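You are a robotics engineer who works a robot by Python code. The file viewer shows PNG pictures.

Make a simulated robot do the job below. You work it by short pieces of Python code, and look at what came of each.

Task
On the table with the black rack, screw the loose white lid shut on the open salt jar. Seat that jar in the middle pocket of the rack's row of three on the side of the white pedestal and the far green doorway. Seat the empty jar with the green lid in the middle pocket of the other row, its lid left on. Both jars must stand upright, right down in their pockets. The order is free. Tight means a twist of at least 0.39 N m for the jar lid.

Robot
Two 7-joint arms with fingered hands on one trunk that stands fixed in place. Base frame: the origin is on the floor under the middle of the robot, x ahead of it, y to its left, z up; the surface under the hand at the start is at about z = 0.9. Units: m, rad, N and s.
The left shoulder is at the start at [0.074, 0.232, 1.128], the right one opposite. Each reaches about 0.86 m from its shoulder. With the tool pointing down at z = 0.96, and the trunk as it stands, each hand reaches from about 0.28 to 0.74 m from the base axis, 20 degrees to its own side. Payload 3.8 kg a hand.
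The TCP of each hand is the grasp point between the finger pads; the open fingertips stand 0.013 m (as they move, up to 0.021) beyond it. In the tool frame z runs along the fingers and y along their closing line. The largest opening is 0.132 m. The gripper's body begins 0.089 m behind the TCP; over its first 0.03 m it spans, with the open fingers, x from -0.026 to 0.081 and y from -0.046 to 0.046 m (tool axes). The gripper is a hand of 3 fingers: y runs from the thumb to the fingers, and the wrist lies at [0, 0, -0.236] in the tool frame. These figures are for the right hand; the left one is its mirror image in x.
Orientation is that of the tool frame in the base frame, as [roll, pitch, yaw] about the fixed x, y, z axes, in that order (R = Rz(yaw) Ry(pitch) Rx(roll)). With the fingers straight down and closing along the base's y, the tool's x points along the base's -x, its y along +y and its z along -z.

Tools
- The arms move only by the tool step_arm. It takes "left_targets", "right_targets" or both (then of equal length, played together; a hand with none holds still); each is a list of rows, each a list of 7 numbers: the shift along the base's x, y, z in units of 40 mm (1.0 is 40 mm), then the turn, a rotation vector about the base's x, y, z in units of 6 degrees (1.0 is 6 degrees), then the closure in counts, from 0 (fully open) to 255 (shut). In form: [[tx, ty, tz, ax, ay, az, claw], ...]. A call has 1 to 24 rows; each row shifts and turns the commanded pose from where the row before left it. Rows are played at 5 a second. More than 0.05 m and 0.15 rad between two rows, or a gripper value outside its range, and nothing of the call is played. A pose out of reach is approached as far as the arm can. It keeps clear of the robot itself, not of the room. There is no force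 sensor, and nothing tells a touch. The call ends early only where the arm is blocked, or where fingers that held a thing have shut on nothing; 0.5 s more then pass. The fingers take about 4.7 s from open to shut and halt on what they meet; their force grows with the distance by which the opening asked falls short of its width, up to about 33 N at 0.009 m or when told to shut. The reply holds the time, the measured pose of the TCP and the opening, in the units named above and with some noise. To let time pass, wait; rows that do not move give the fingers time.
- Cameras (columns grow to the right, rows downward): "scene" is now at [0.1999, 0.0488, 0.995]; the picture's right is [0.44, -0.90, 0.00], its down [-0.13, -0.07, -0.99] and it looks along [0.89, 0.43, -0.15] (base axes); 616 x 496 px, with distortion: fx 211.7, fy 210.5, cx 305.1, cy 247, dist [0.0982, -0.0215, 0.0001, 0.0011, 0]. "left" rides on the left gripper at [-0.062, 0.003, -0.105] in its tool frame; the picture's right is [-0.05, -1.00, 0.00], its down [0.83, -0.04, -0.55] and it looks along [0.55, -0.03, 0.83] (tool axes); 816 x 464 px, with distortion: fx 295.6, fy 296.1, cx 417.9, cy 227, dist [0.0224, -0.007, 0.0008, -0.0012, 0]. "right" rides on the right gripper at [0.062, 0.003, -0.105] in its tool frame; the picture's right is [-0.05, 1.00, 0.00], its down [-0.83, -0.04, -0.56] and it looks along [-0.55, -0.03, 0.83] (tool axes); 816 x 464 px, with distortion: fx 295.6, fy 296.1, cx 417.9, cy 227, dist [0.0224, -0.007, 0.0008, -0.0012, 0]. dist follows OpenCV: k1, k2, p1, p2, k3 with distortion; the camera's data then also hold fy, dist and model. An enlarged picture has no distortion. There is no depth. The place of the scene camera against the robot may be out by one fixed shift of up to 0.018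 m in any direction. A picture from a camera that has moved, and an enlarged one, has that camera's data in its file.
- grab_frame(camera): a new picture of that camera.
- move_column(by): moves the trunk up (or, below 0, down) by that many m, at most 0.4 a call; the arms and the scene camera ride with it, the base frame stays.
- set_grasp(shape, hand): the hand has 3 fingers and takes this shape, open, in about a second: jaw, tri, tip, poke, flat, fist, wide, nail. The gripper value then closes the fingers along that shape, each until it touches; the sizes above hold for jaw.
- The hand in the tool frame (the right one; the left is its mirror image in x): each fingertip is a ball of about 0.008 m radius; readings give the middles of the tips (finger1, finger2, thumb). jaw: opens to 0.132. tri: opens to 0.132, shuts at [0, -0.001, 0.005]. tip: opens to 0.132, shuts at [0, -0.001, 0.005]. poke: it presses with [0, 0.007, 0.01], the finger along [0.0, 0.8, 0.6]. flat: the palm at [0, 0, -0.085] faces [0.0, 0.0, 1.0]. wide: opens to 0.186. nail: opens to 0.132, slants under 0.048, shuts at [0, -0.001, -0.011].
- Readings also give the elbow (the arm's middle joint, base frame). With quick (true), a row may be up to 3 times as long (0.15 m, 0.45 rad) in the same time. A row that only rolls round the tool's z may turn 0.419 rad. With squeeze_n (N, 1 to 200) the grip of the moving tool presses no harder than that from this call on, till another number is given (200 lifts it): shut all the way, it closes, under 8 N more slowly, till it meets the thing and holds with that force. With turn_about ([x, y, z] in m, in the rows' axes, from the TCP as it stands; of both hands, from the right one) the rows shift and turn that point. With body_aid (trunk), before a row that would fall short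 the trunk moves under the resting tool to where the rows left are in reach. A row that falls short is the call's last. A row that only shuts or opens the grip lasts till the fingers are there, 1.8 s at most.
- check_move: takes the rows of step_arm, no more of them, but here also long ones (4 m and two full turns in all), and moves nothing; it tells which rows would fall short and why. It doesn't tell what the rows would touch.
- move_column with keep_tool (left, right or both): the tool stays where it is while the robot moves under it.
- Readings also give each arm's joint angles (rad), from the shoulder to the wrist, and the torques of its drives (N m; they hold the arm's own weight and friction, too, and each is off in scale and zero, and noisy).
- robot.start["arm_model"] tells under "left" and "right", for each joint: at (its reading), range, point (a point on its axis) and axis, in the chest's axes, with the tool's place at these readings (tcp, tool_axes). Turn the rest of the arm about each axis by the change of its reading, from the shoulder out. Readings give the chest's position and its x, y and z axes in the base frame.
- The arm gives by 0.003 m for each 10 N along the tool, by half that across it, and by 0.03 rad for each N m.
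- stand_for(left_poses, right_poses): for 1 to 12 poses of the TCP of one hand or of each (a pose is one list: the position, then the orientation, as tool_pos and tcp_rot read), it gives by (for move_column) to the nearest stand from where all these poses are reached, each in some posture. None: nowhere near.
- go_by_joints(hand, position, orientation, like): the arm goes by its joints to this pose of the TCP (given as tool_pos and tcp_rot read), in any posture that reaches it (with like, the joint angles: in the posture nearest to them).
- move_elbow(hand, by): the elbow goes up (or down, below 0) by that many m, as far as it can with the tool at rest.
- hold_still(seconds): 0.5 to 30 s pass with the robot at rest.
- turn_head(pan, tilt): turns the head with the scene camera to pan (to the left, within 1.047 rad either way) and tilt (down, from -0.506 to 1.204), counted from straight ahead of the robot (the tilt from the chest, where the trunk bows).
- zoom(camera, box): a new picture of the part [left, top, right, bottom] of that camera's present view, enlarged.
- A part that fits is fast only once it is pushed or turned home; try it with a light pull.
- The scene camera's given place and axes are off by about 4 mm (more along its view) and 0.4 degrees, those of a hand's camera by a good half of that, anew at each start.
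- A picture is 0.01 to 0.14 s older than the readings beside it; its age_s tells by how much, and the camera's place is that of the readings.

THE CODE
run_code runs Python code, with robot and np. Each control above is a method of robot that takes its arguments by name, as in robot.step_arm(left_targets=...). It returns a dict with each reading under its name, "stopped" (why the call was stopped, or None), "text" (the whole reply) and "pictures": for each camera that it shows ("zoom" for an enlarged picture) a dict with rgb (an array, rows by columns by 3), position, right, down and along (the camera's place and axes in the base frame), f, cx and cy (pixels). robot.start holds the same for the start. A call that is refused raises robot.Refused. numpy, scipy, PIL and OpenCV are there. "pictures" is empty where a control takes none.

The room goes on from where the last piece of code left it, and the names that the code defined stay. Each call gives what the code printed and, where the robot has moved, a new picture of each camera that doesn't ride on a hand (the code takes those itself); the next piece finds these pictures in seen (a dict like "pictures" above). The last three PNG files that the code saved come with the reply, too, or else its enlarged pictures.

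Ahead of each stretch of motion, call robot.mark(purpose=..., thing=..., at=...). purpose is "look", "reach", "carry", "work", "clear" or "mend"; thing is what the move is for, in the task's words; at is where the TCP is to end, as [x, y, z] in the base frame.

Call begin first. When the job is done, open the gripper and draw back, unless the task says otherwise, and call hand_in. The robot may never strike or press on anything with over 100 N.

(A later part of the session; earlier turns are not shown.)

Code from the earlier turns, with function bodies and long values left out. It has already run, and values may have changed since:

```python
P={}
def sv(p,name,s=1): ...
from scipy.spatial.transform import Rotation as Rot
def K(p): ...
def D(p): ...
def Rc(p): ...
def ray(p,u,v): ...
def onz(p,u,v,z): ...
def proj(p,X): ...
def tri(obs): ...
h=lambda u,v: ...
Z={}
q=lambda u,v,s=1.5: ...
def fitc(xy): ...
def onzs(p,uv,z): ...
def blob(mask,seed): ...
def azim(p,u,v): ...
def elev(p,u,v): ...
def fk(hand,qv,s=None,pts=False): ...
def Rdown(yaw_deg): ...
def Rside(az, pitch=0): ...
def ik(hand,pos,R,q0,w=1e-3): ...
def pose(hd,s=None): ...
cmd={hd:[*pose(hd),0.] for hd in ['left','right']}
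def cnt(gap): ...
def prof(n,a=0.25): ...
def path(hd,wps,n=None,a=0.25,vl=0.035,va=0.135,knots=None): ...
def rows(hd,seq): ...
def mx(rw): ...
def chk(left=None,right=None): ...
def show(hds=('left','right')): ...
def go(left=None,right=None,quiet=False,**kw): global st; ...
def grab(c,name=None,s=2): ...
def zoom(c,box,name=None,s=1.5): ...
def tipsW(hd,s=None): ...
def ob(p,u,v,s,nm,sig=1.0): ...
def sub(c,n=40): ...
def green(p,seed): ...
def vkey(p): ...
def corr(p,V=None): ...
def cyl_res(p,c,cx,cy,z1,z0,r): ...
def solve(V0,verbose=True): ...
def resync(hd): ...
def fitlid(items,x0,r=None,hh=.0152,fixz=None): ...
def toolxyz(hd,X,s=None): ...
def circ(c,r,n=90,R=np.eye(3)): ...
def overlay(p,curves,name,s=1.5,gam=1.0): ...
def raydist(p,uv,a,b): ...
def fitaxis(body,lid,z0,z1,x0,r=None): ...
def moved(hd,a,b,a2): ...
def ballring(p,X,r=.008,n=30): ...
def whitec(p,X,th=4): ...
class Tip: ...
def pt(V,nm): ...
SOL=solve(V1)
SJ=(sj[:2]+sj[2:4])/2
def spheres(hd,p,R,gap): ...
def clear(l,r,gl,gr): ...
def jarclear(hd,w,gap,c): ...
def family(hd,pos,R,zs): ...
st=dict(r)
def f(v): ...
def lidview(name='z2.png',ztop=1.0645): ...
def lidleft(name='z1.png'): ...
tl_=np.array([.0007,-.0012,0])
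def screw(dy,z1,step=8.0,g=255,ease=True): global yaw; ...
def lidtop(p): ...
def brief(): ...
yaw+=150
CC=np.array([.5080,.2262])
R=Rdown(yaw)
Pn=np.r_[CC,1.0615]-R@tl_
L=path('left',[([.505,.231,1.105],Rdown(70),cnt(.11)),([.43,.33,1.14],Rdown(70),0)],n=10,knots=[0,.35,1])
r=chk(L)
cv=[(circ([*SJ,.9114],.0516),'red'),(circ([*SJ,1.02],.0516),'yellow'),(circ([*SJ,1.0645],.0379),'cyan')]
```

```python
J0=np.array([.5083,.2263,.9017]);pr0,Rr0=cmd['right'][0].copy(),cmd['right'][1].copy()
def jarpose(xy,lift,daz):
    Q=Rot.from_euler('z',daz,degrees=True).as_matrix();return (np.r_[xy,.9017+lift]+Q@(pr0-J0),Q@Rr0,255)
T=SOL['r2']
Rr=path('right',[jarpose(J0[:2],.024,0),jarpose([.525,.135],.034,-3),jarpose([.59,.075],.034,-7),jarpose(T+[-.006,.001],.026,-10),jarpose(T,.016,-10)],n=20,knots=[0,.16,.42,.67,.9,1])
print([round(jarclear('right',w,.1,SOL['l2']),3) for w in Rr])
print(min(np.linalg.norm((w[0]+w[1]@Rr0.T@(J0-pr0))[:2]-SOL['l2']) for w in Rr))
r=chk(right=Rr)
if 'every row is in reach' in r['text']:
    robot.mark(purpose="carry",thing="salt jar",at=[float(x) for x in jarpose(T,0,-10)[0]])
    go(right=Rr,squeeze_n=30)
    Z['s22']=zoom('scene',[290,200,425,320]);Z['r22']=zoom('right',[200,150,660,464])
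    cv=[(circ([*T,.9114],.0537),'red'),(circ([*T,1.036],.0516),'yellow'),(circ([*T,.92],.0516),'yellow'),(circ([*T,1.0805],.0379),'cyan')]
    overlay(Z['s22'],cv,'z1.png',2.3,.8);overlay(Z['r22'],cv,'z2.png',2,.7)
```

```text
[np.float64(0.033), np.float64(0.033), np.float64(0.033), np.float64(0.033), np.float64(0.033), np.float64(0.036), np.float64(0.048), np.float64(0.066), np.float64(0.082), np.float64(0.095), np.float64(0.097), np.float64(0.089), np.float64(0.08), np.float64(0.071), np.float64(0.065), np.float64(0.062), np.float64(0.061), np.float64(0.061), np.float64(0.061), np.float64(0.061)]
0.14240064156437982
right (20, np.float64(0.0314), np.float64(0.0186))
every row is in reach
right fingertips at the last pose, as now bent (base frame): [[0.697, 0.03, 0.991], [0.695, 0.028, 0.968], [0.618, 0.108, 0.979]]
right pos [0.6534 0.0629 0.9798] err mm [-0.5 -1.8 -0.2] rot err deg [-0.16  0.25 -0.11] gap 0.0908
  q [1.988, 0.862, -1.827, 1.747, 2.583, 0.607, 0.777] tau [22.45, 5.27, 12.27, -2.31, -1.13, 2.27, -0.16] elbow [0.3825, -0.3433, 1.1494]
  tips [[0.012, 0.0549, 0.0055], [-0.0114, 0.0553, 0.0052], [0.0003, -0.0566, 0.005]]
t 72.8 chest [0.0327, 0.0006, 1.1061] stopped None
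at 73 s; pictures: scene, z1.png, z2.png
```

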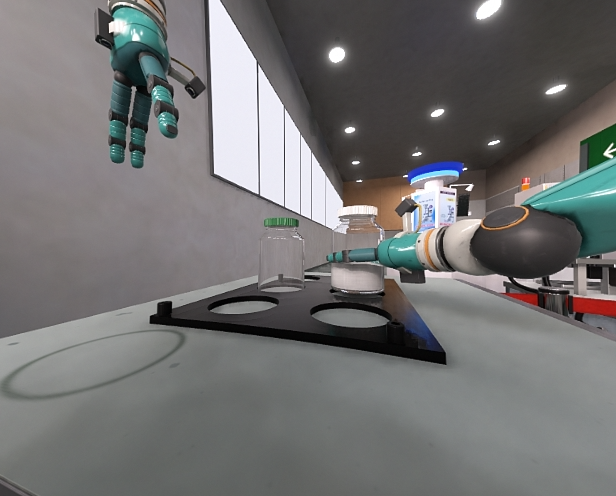

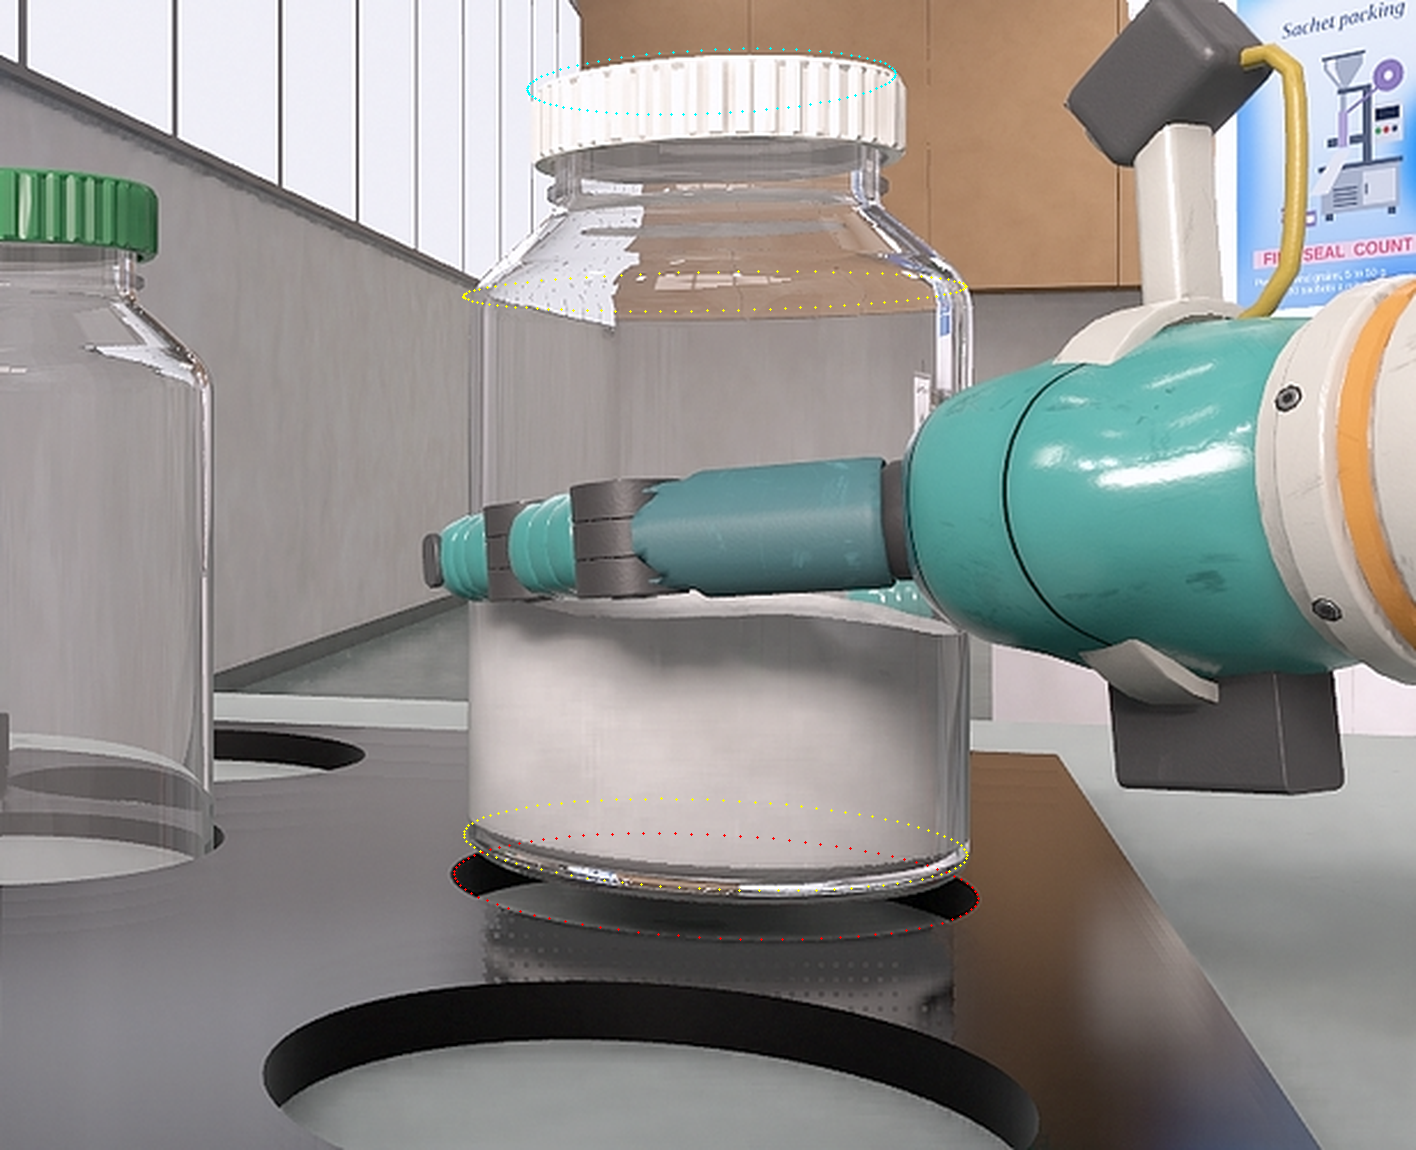

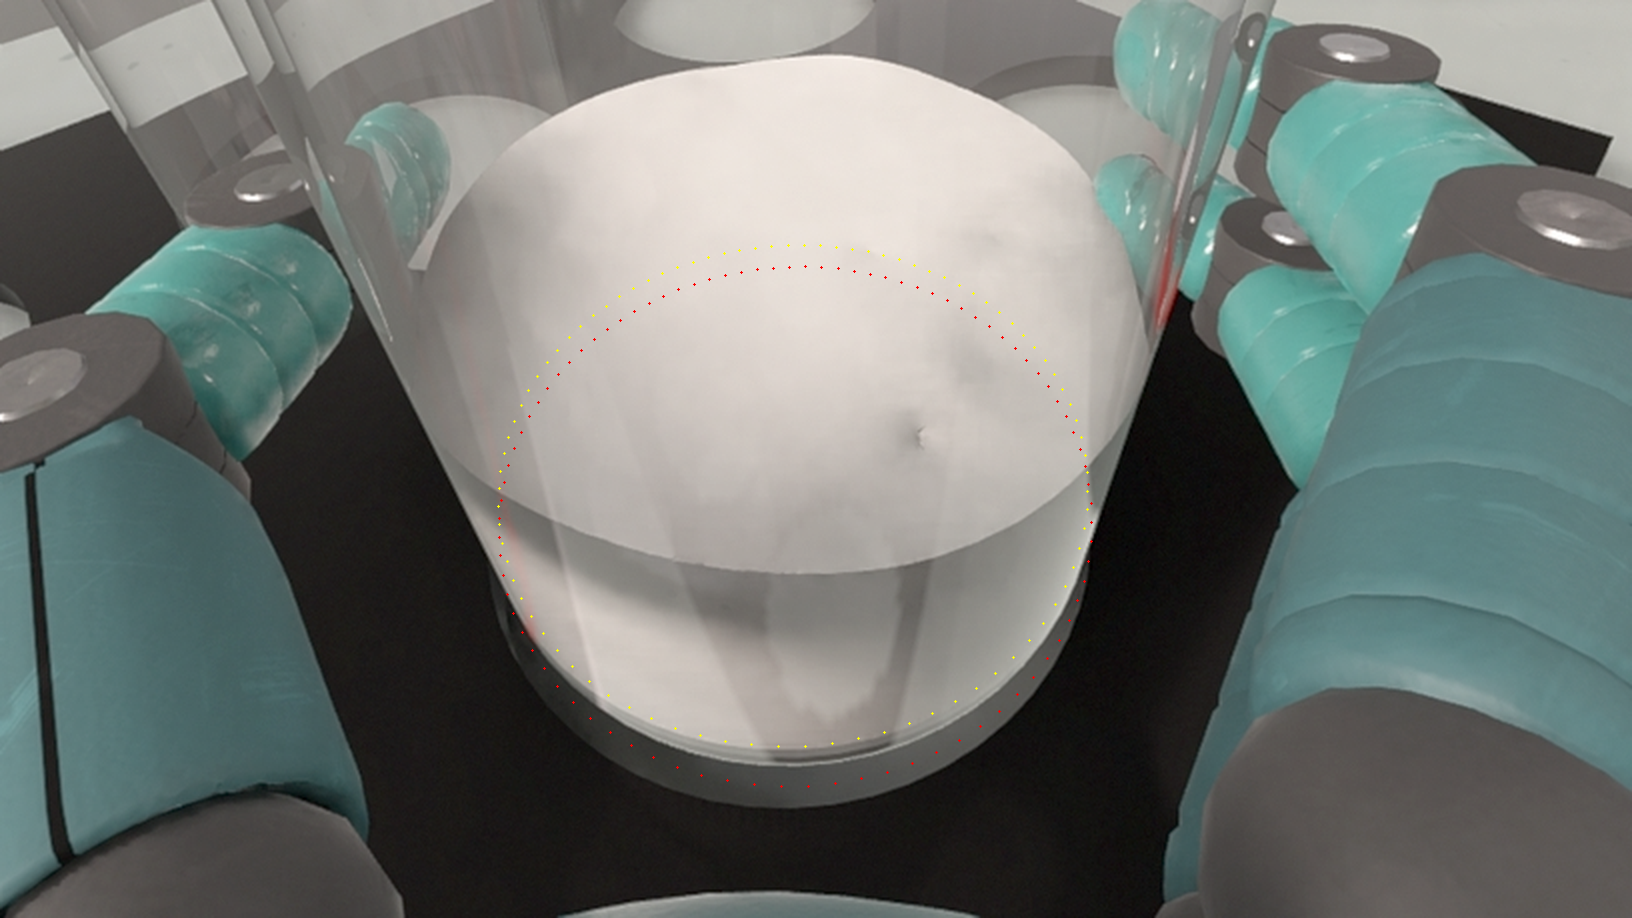

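```python
go(right=path('right',[jarpose(T+[-.0001,.0007],.011,-10),jarpose(T+[-.0001,.0007],-.0008,-10)],n=6))
Z['s23']=zoom('scene',[290,200,425,320]);Z['r23']=zoom('right',[200,150,660,464])
cv=[(circ([*T,.9114],.0537),'red'),(circ([*T,1.0645],.0379),'cyan')]
overlay(Z['s23'],cv,'z1.png',2.3,.8);overlay(Z['r23'],cv[:1],'z2.png',1.5,.7)
```

```text
right pos [0.6531 0.0652 0.9639] err mm [-0.7 -0.2  0.7] rot err deg [-0.06  0.02 -0.06] gap 0.0908
  q [1.946, 0.843, -1.817, 1.724, 2.545, 0.616, 0.785] tau [19.75, 3.92, 10.77, -1.66, -0.82, 1.54, -0.07] elbow [0.382, -0.3413, 1.135]
  tips [[0.012, 0.0549, 0.0055], [-0.0114, 0.0553, 0.0052], [0.0003, -0.0566, 0.005]]
t 74.4 chest [0.0323, 0.0005, 1.1062] stopped None
at 74 s; pictures: scene, z1.png, z2.png
```

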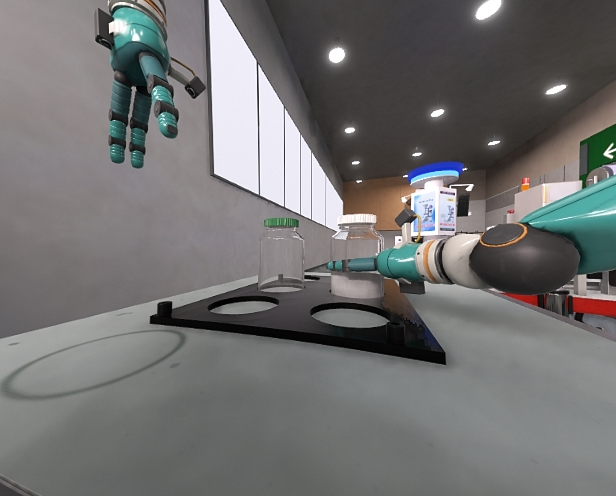

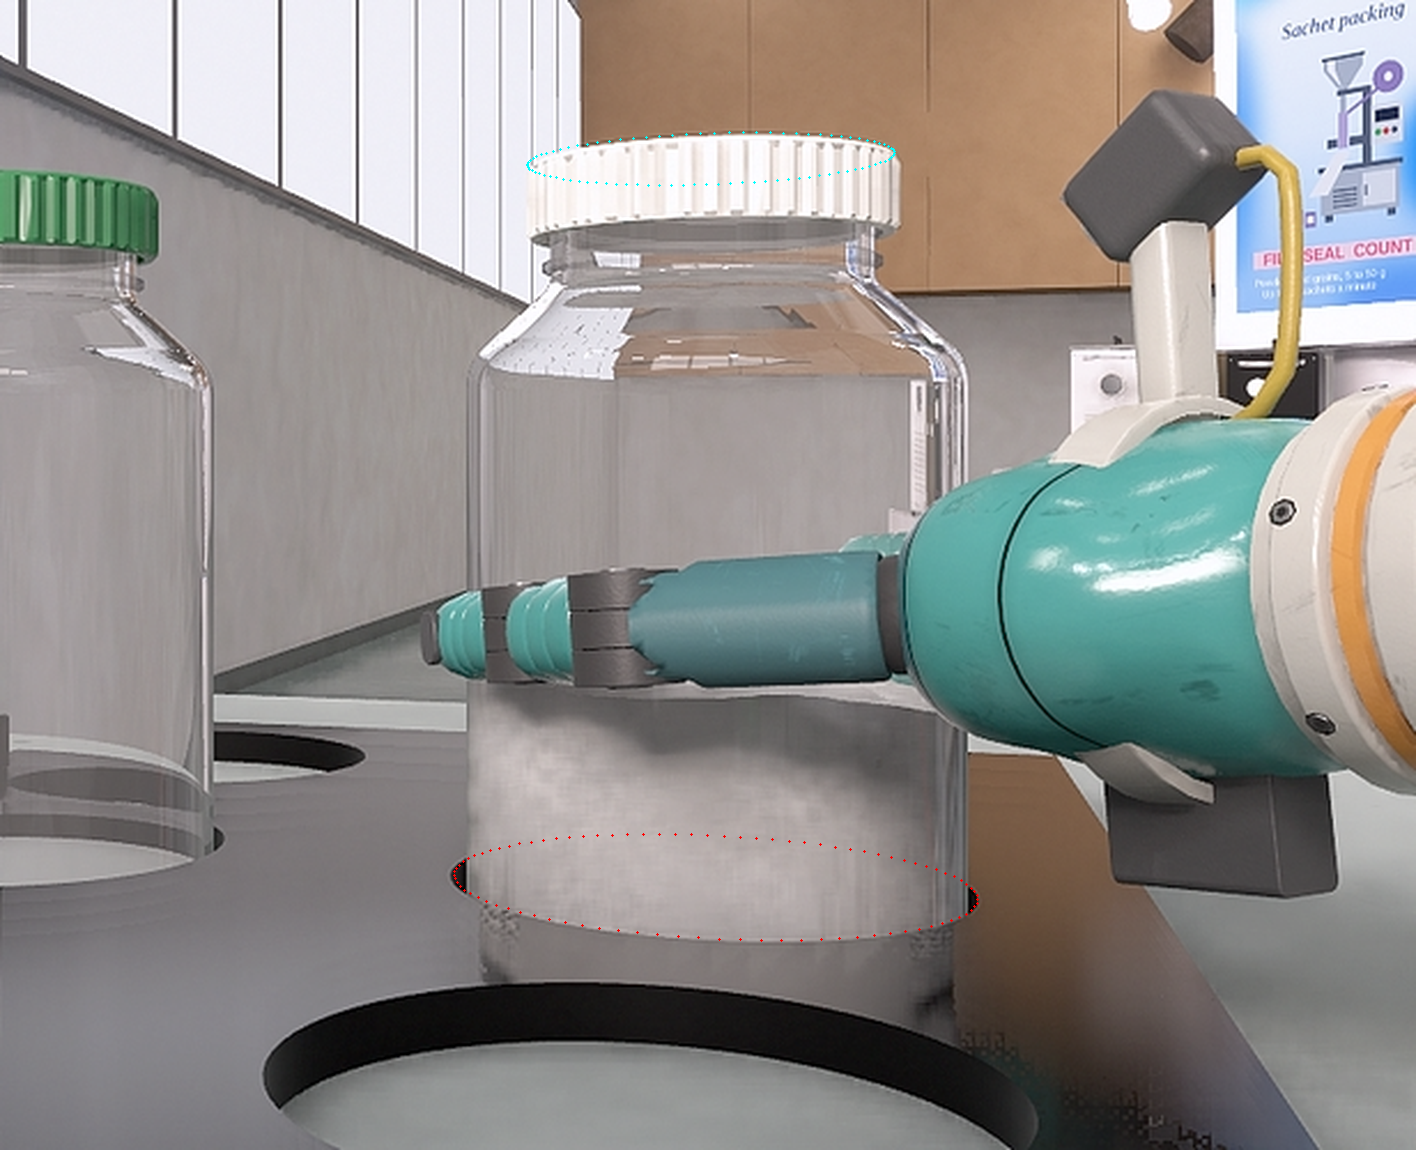

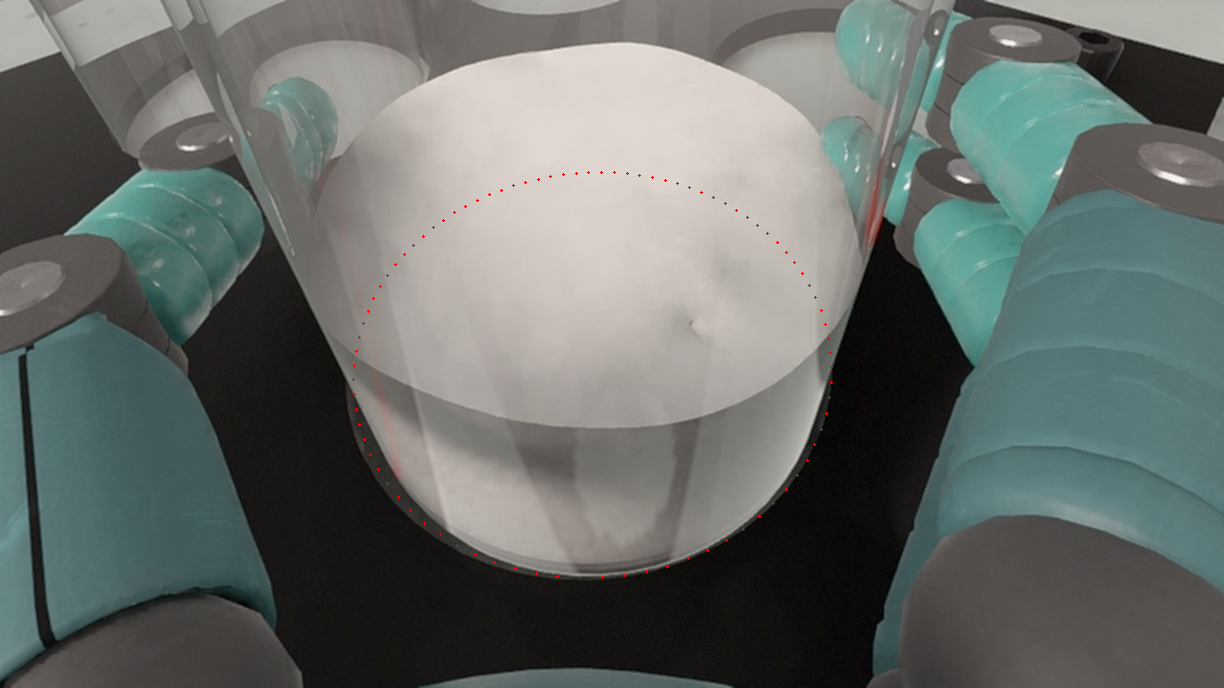

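```python
p,R,_=cmd['right'];end=p-.14*R[:,2]+[0,0,.06]
robot.mark(purpose="clear",thing="salt jar",at=[float(x) for x in end])
go(right=[[p,R,0]],quiet=True);print(st['right_finger_gap'])
assert st['right_finger_gap']>.115
Rr=path('right',[(p-.07*R[:,2]+[0,0,.015],R,0),(end,R,0)],n=9)
r=chk(right=Rr)
if 'every row is in reach' in r['text']: go(right=Rr)
Z['s24']=zoom('scene',[235,200,410,320]);P['right24']=grab('right','right.png')
cv=[(circ([*T,1.0645],.0379,50),'cyan'),(circ([*SOL['l2'],1.0645],.0379,50),'cyan')]
overlay(Z['s24'],cv,'z1.png',2.3,.8)
```

```text
0.1315
right (9, np.float64(0.0241), np.float64(0.0))
every row is in reach
right fingertips at the last pose, as now bent (base frame): [[0.612, -0.081, 1.049], [0.61, -0.083, 1.025], [0.505, 0.023, 1.037]]
right pos [ 0.5558 -0.0318  1.0372] err mm [ 0.5  1.3 -0.6] rot err deg [-0.08  0.17  0.07] gap 0.1316
  q [2.101, 1.293, -1.897, 2.26, 2.634, 0.66, 0.668] tau [13.01, 1.82, 6.77, -0.11, -0.34, 0.63, -0.14] elbow [0.3045, -0.4514, 1.2]
  tips [[0.0113, 0.0739, 0.0048], [-0.0115, 0.0738, 0.0056], [0.0002, -0.076, 0.004]]
t 78.7 chest [0.0332, -0.0008, 1.1051] stopped None
at 79 s; pictures: scene, right.png, z1.png
```

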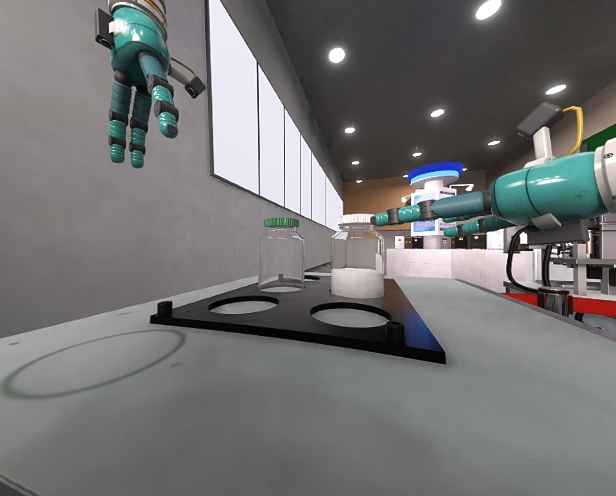

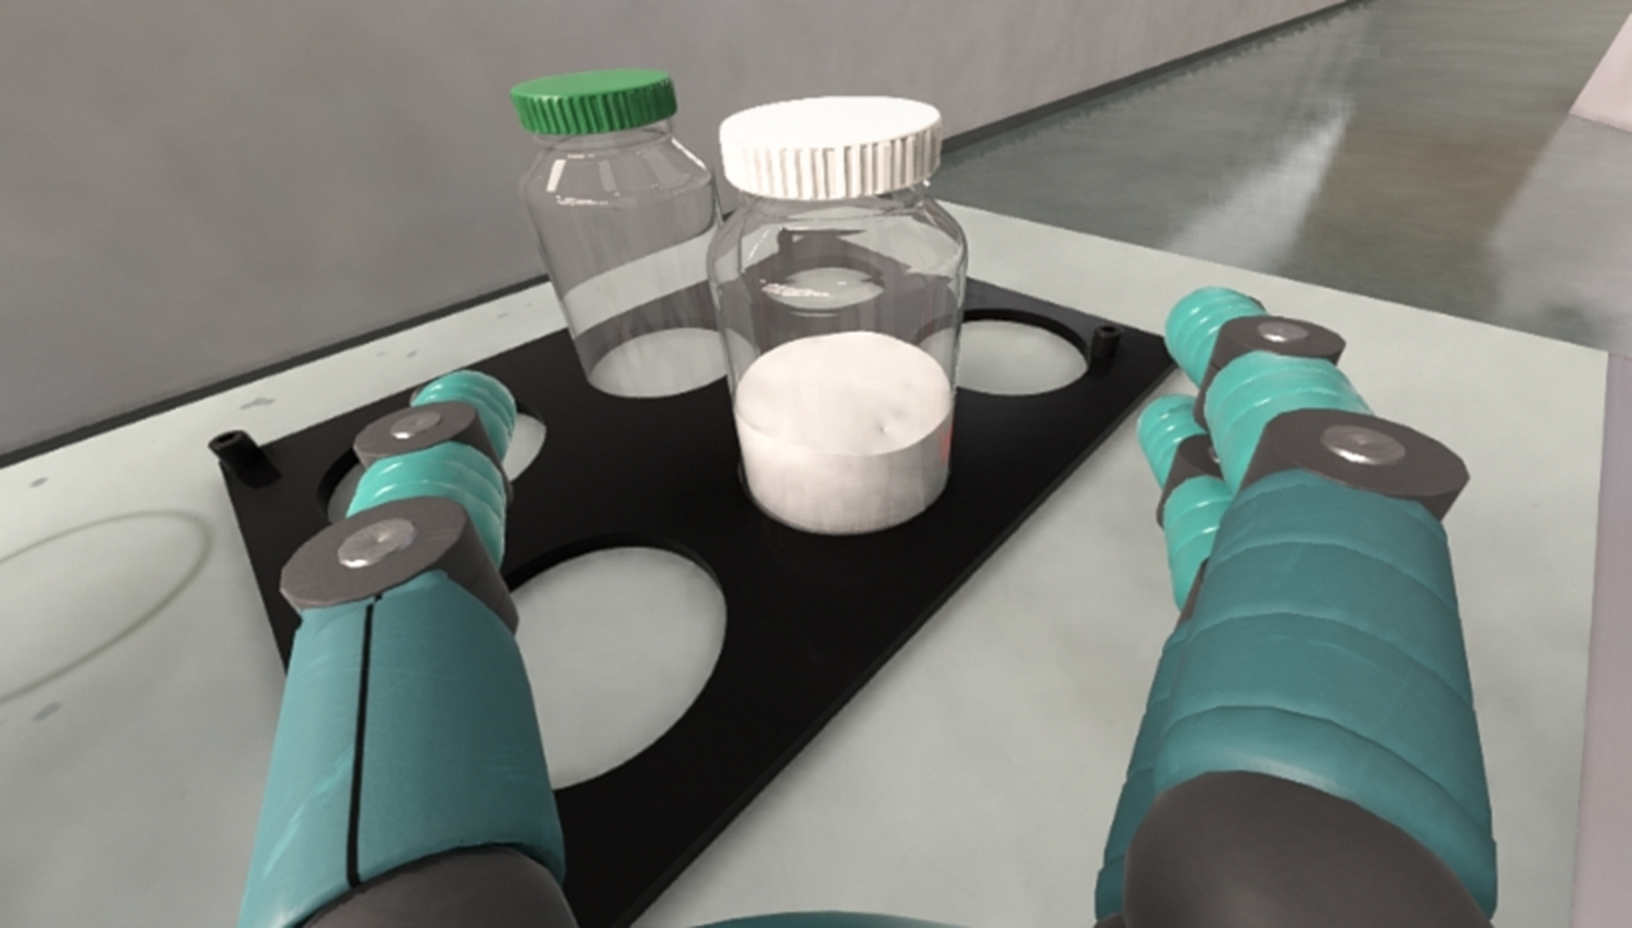

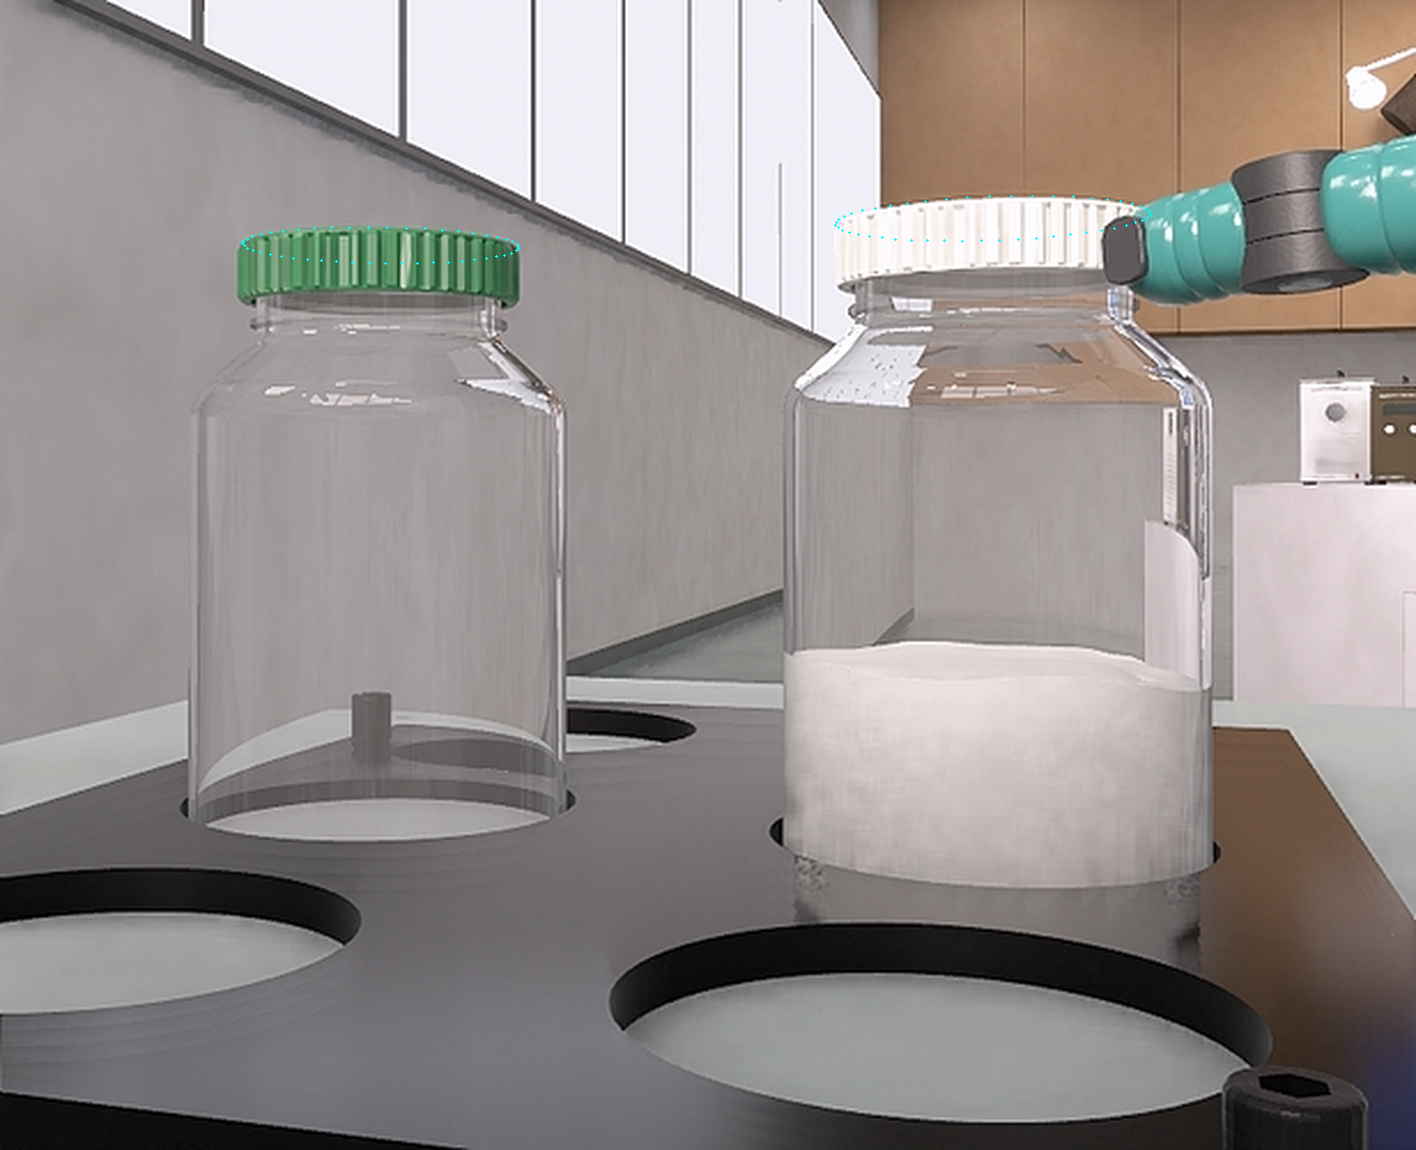

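Request:
hand_in()

```text
Handed in.
```

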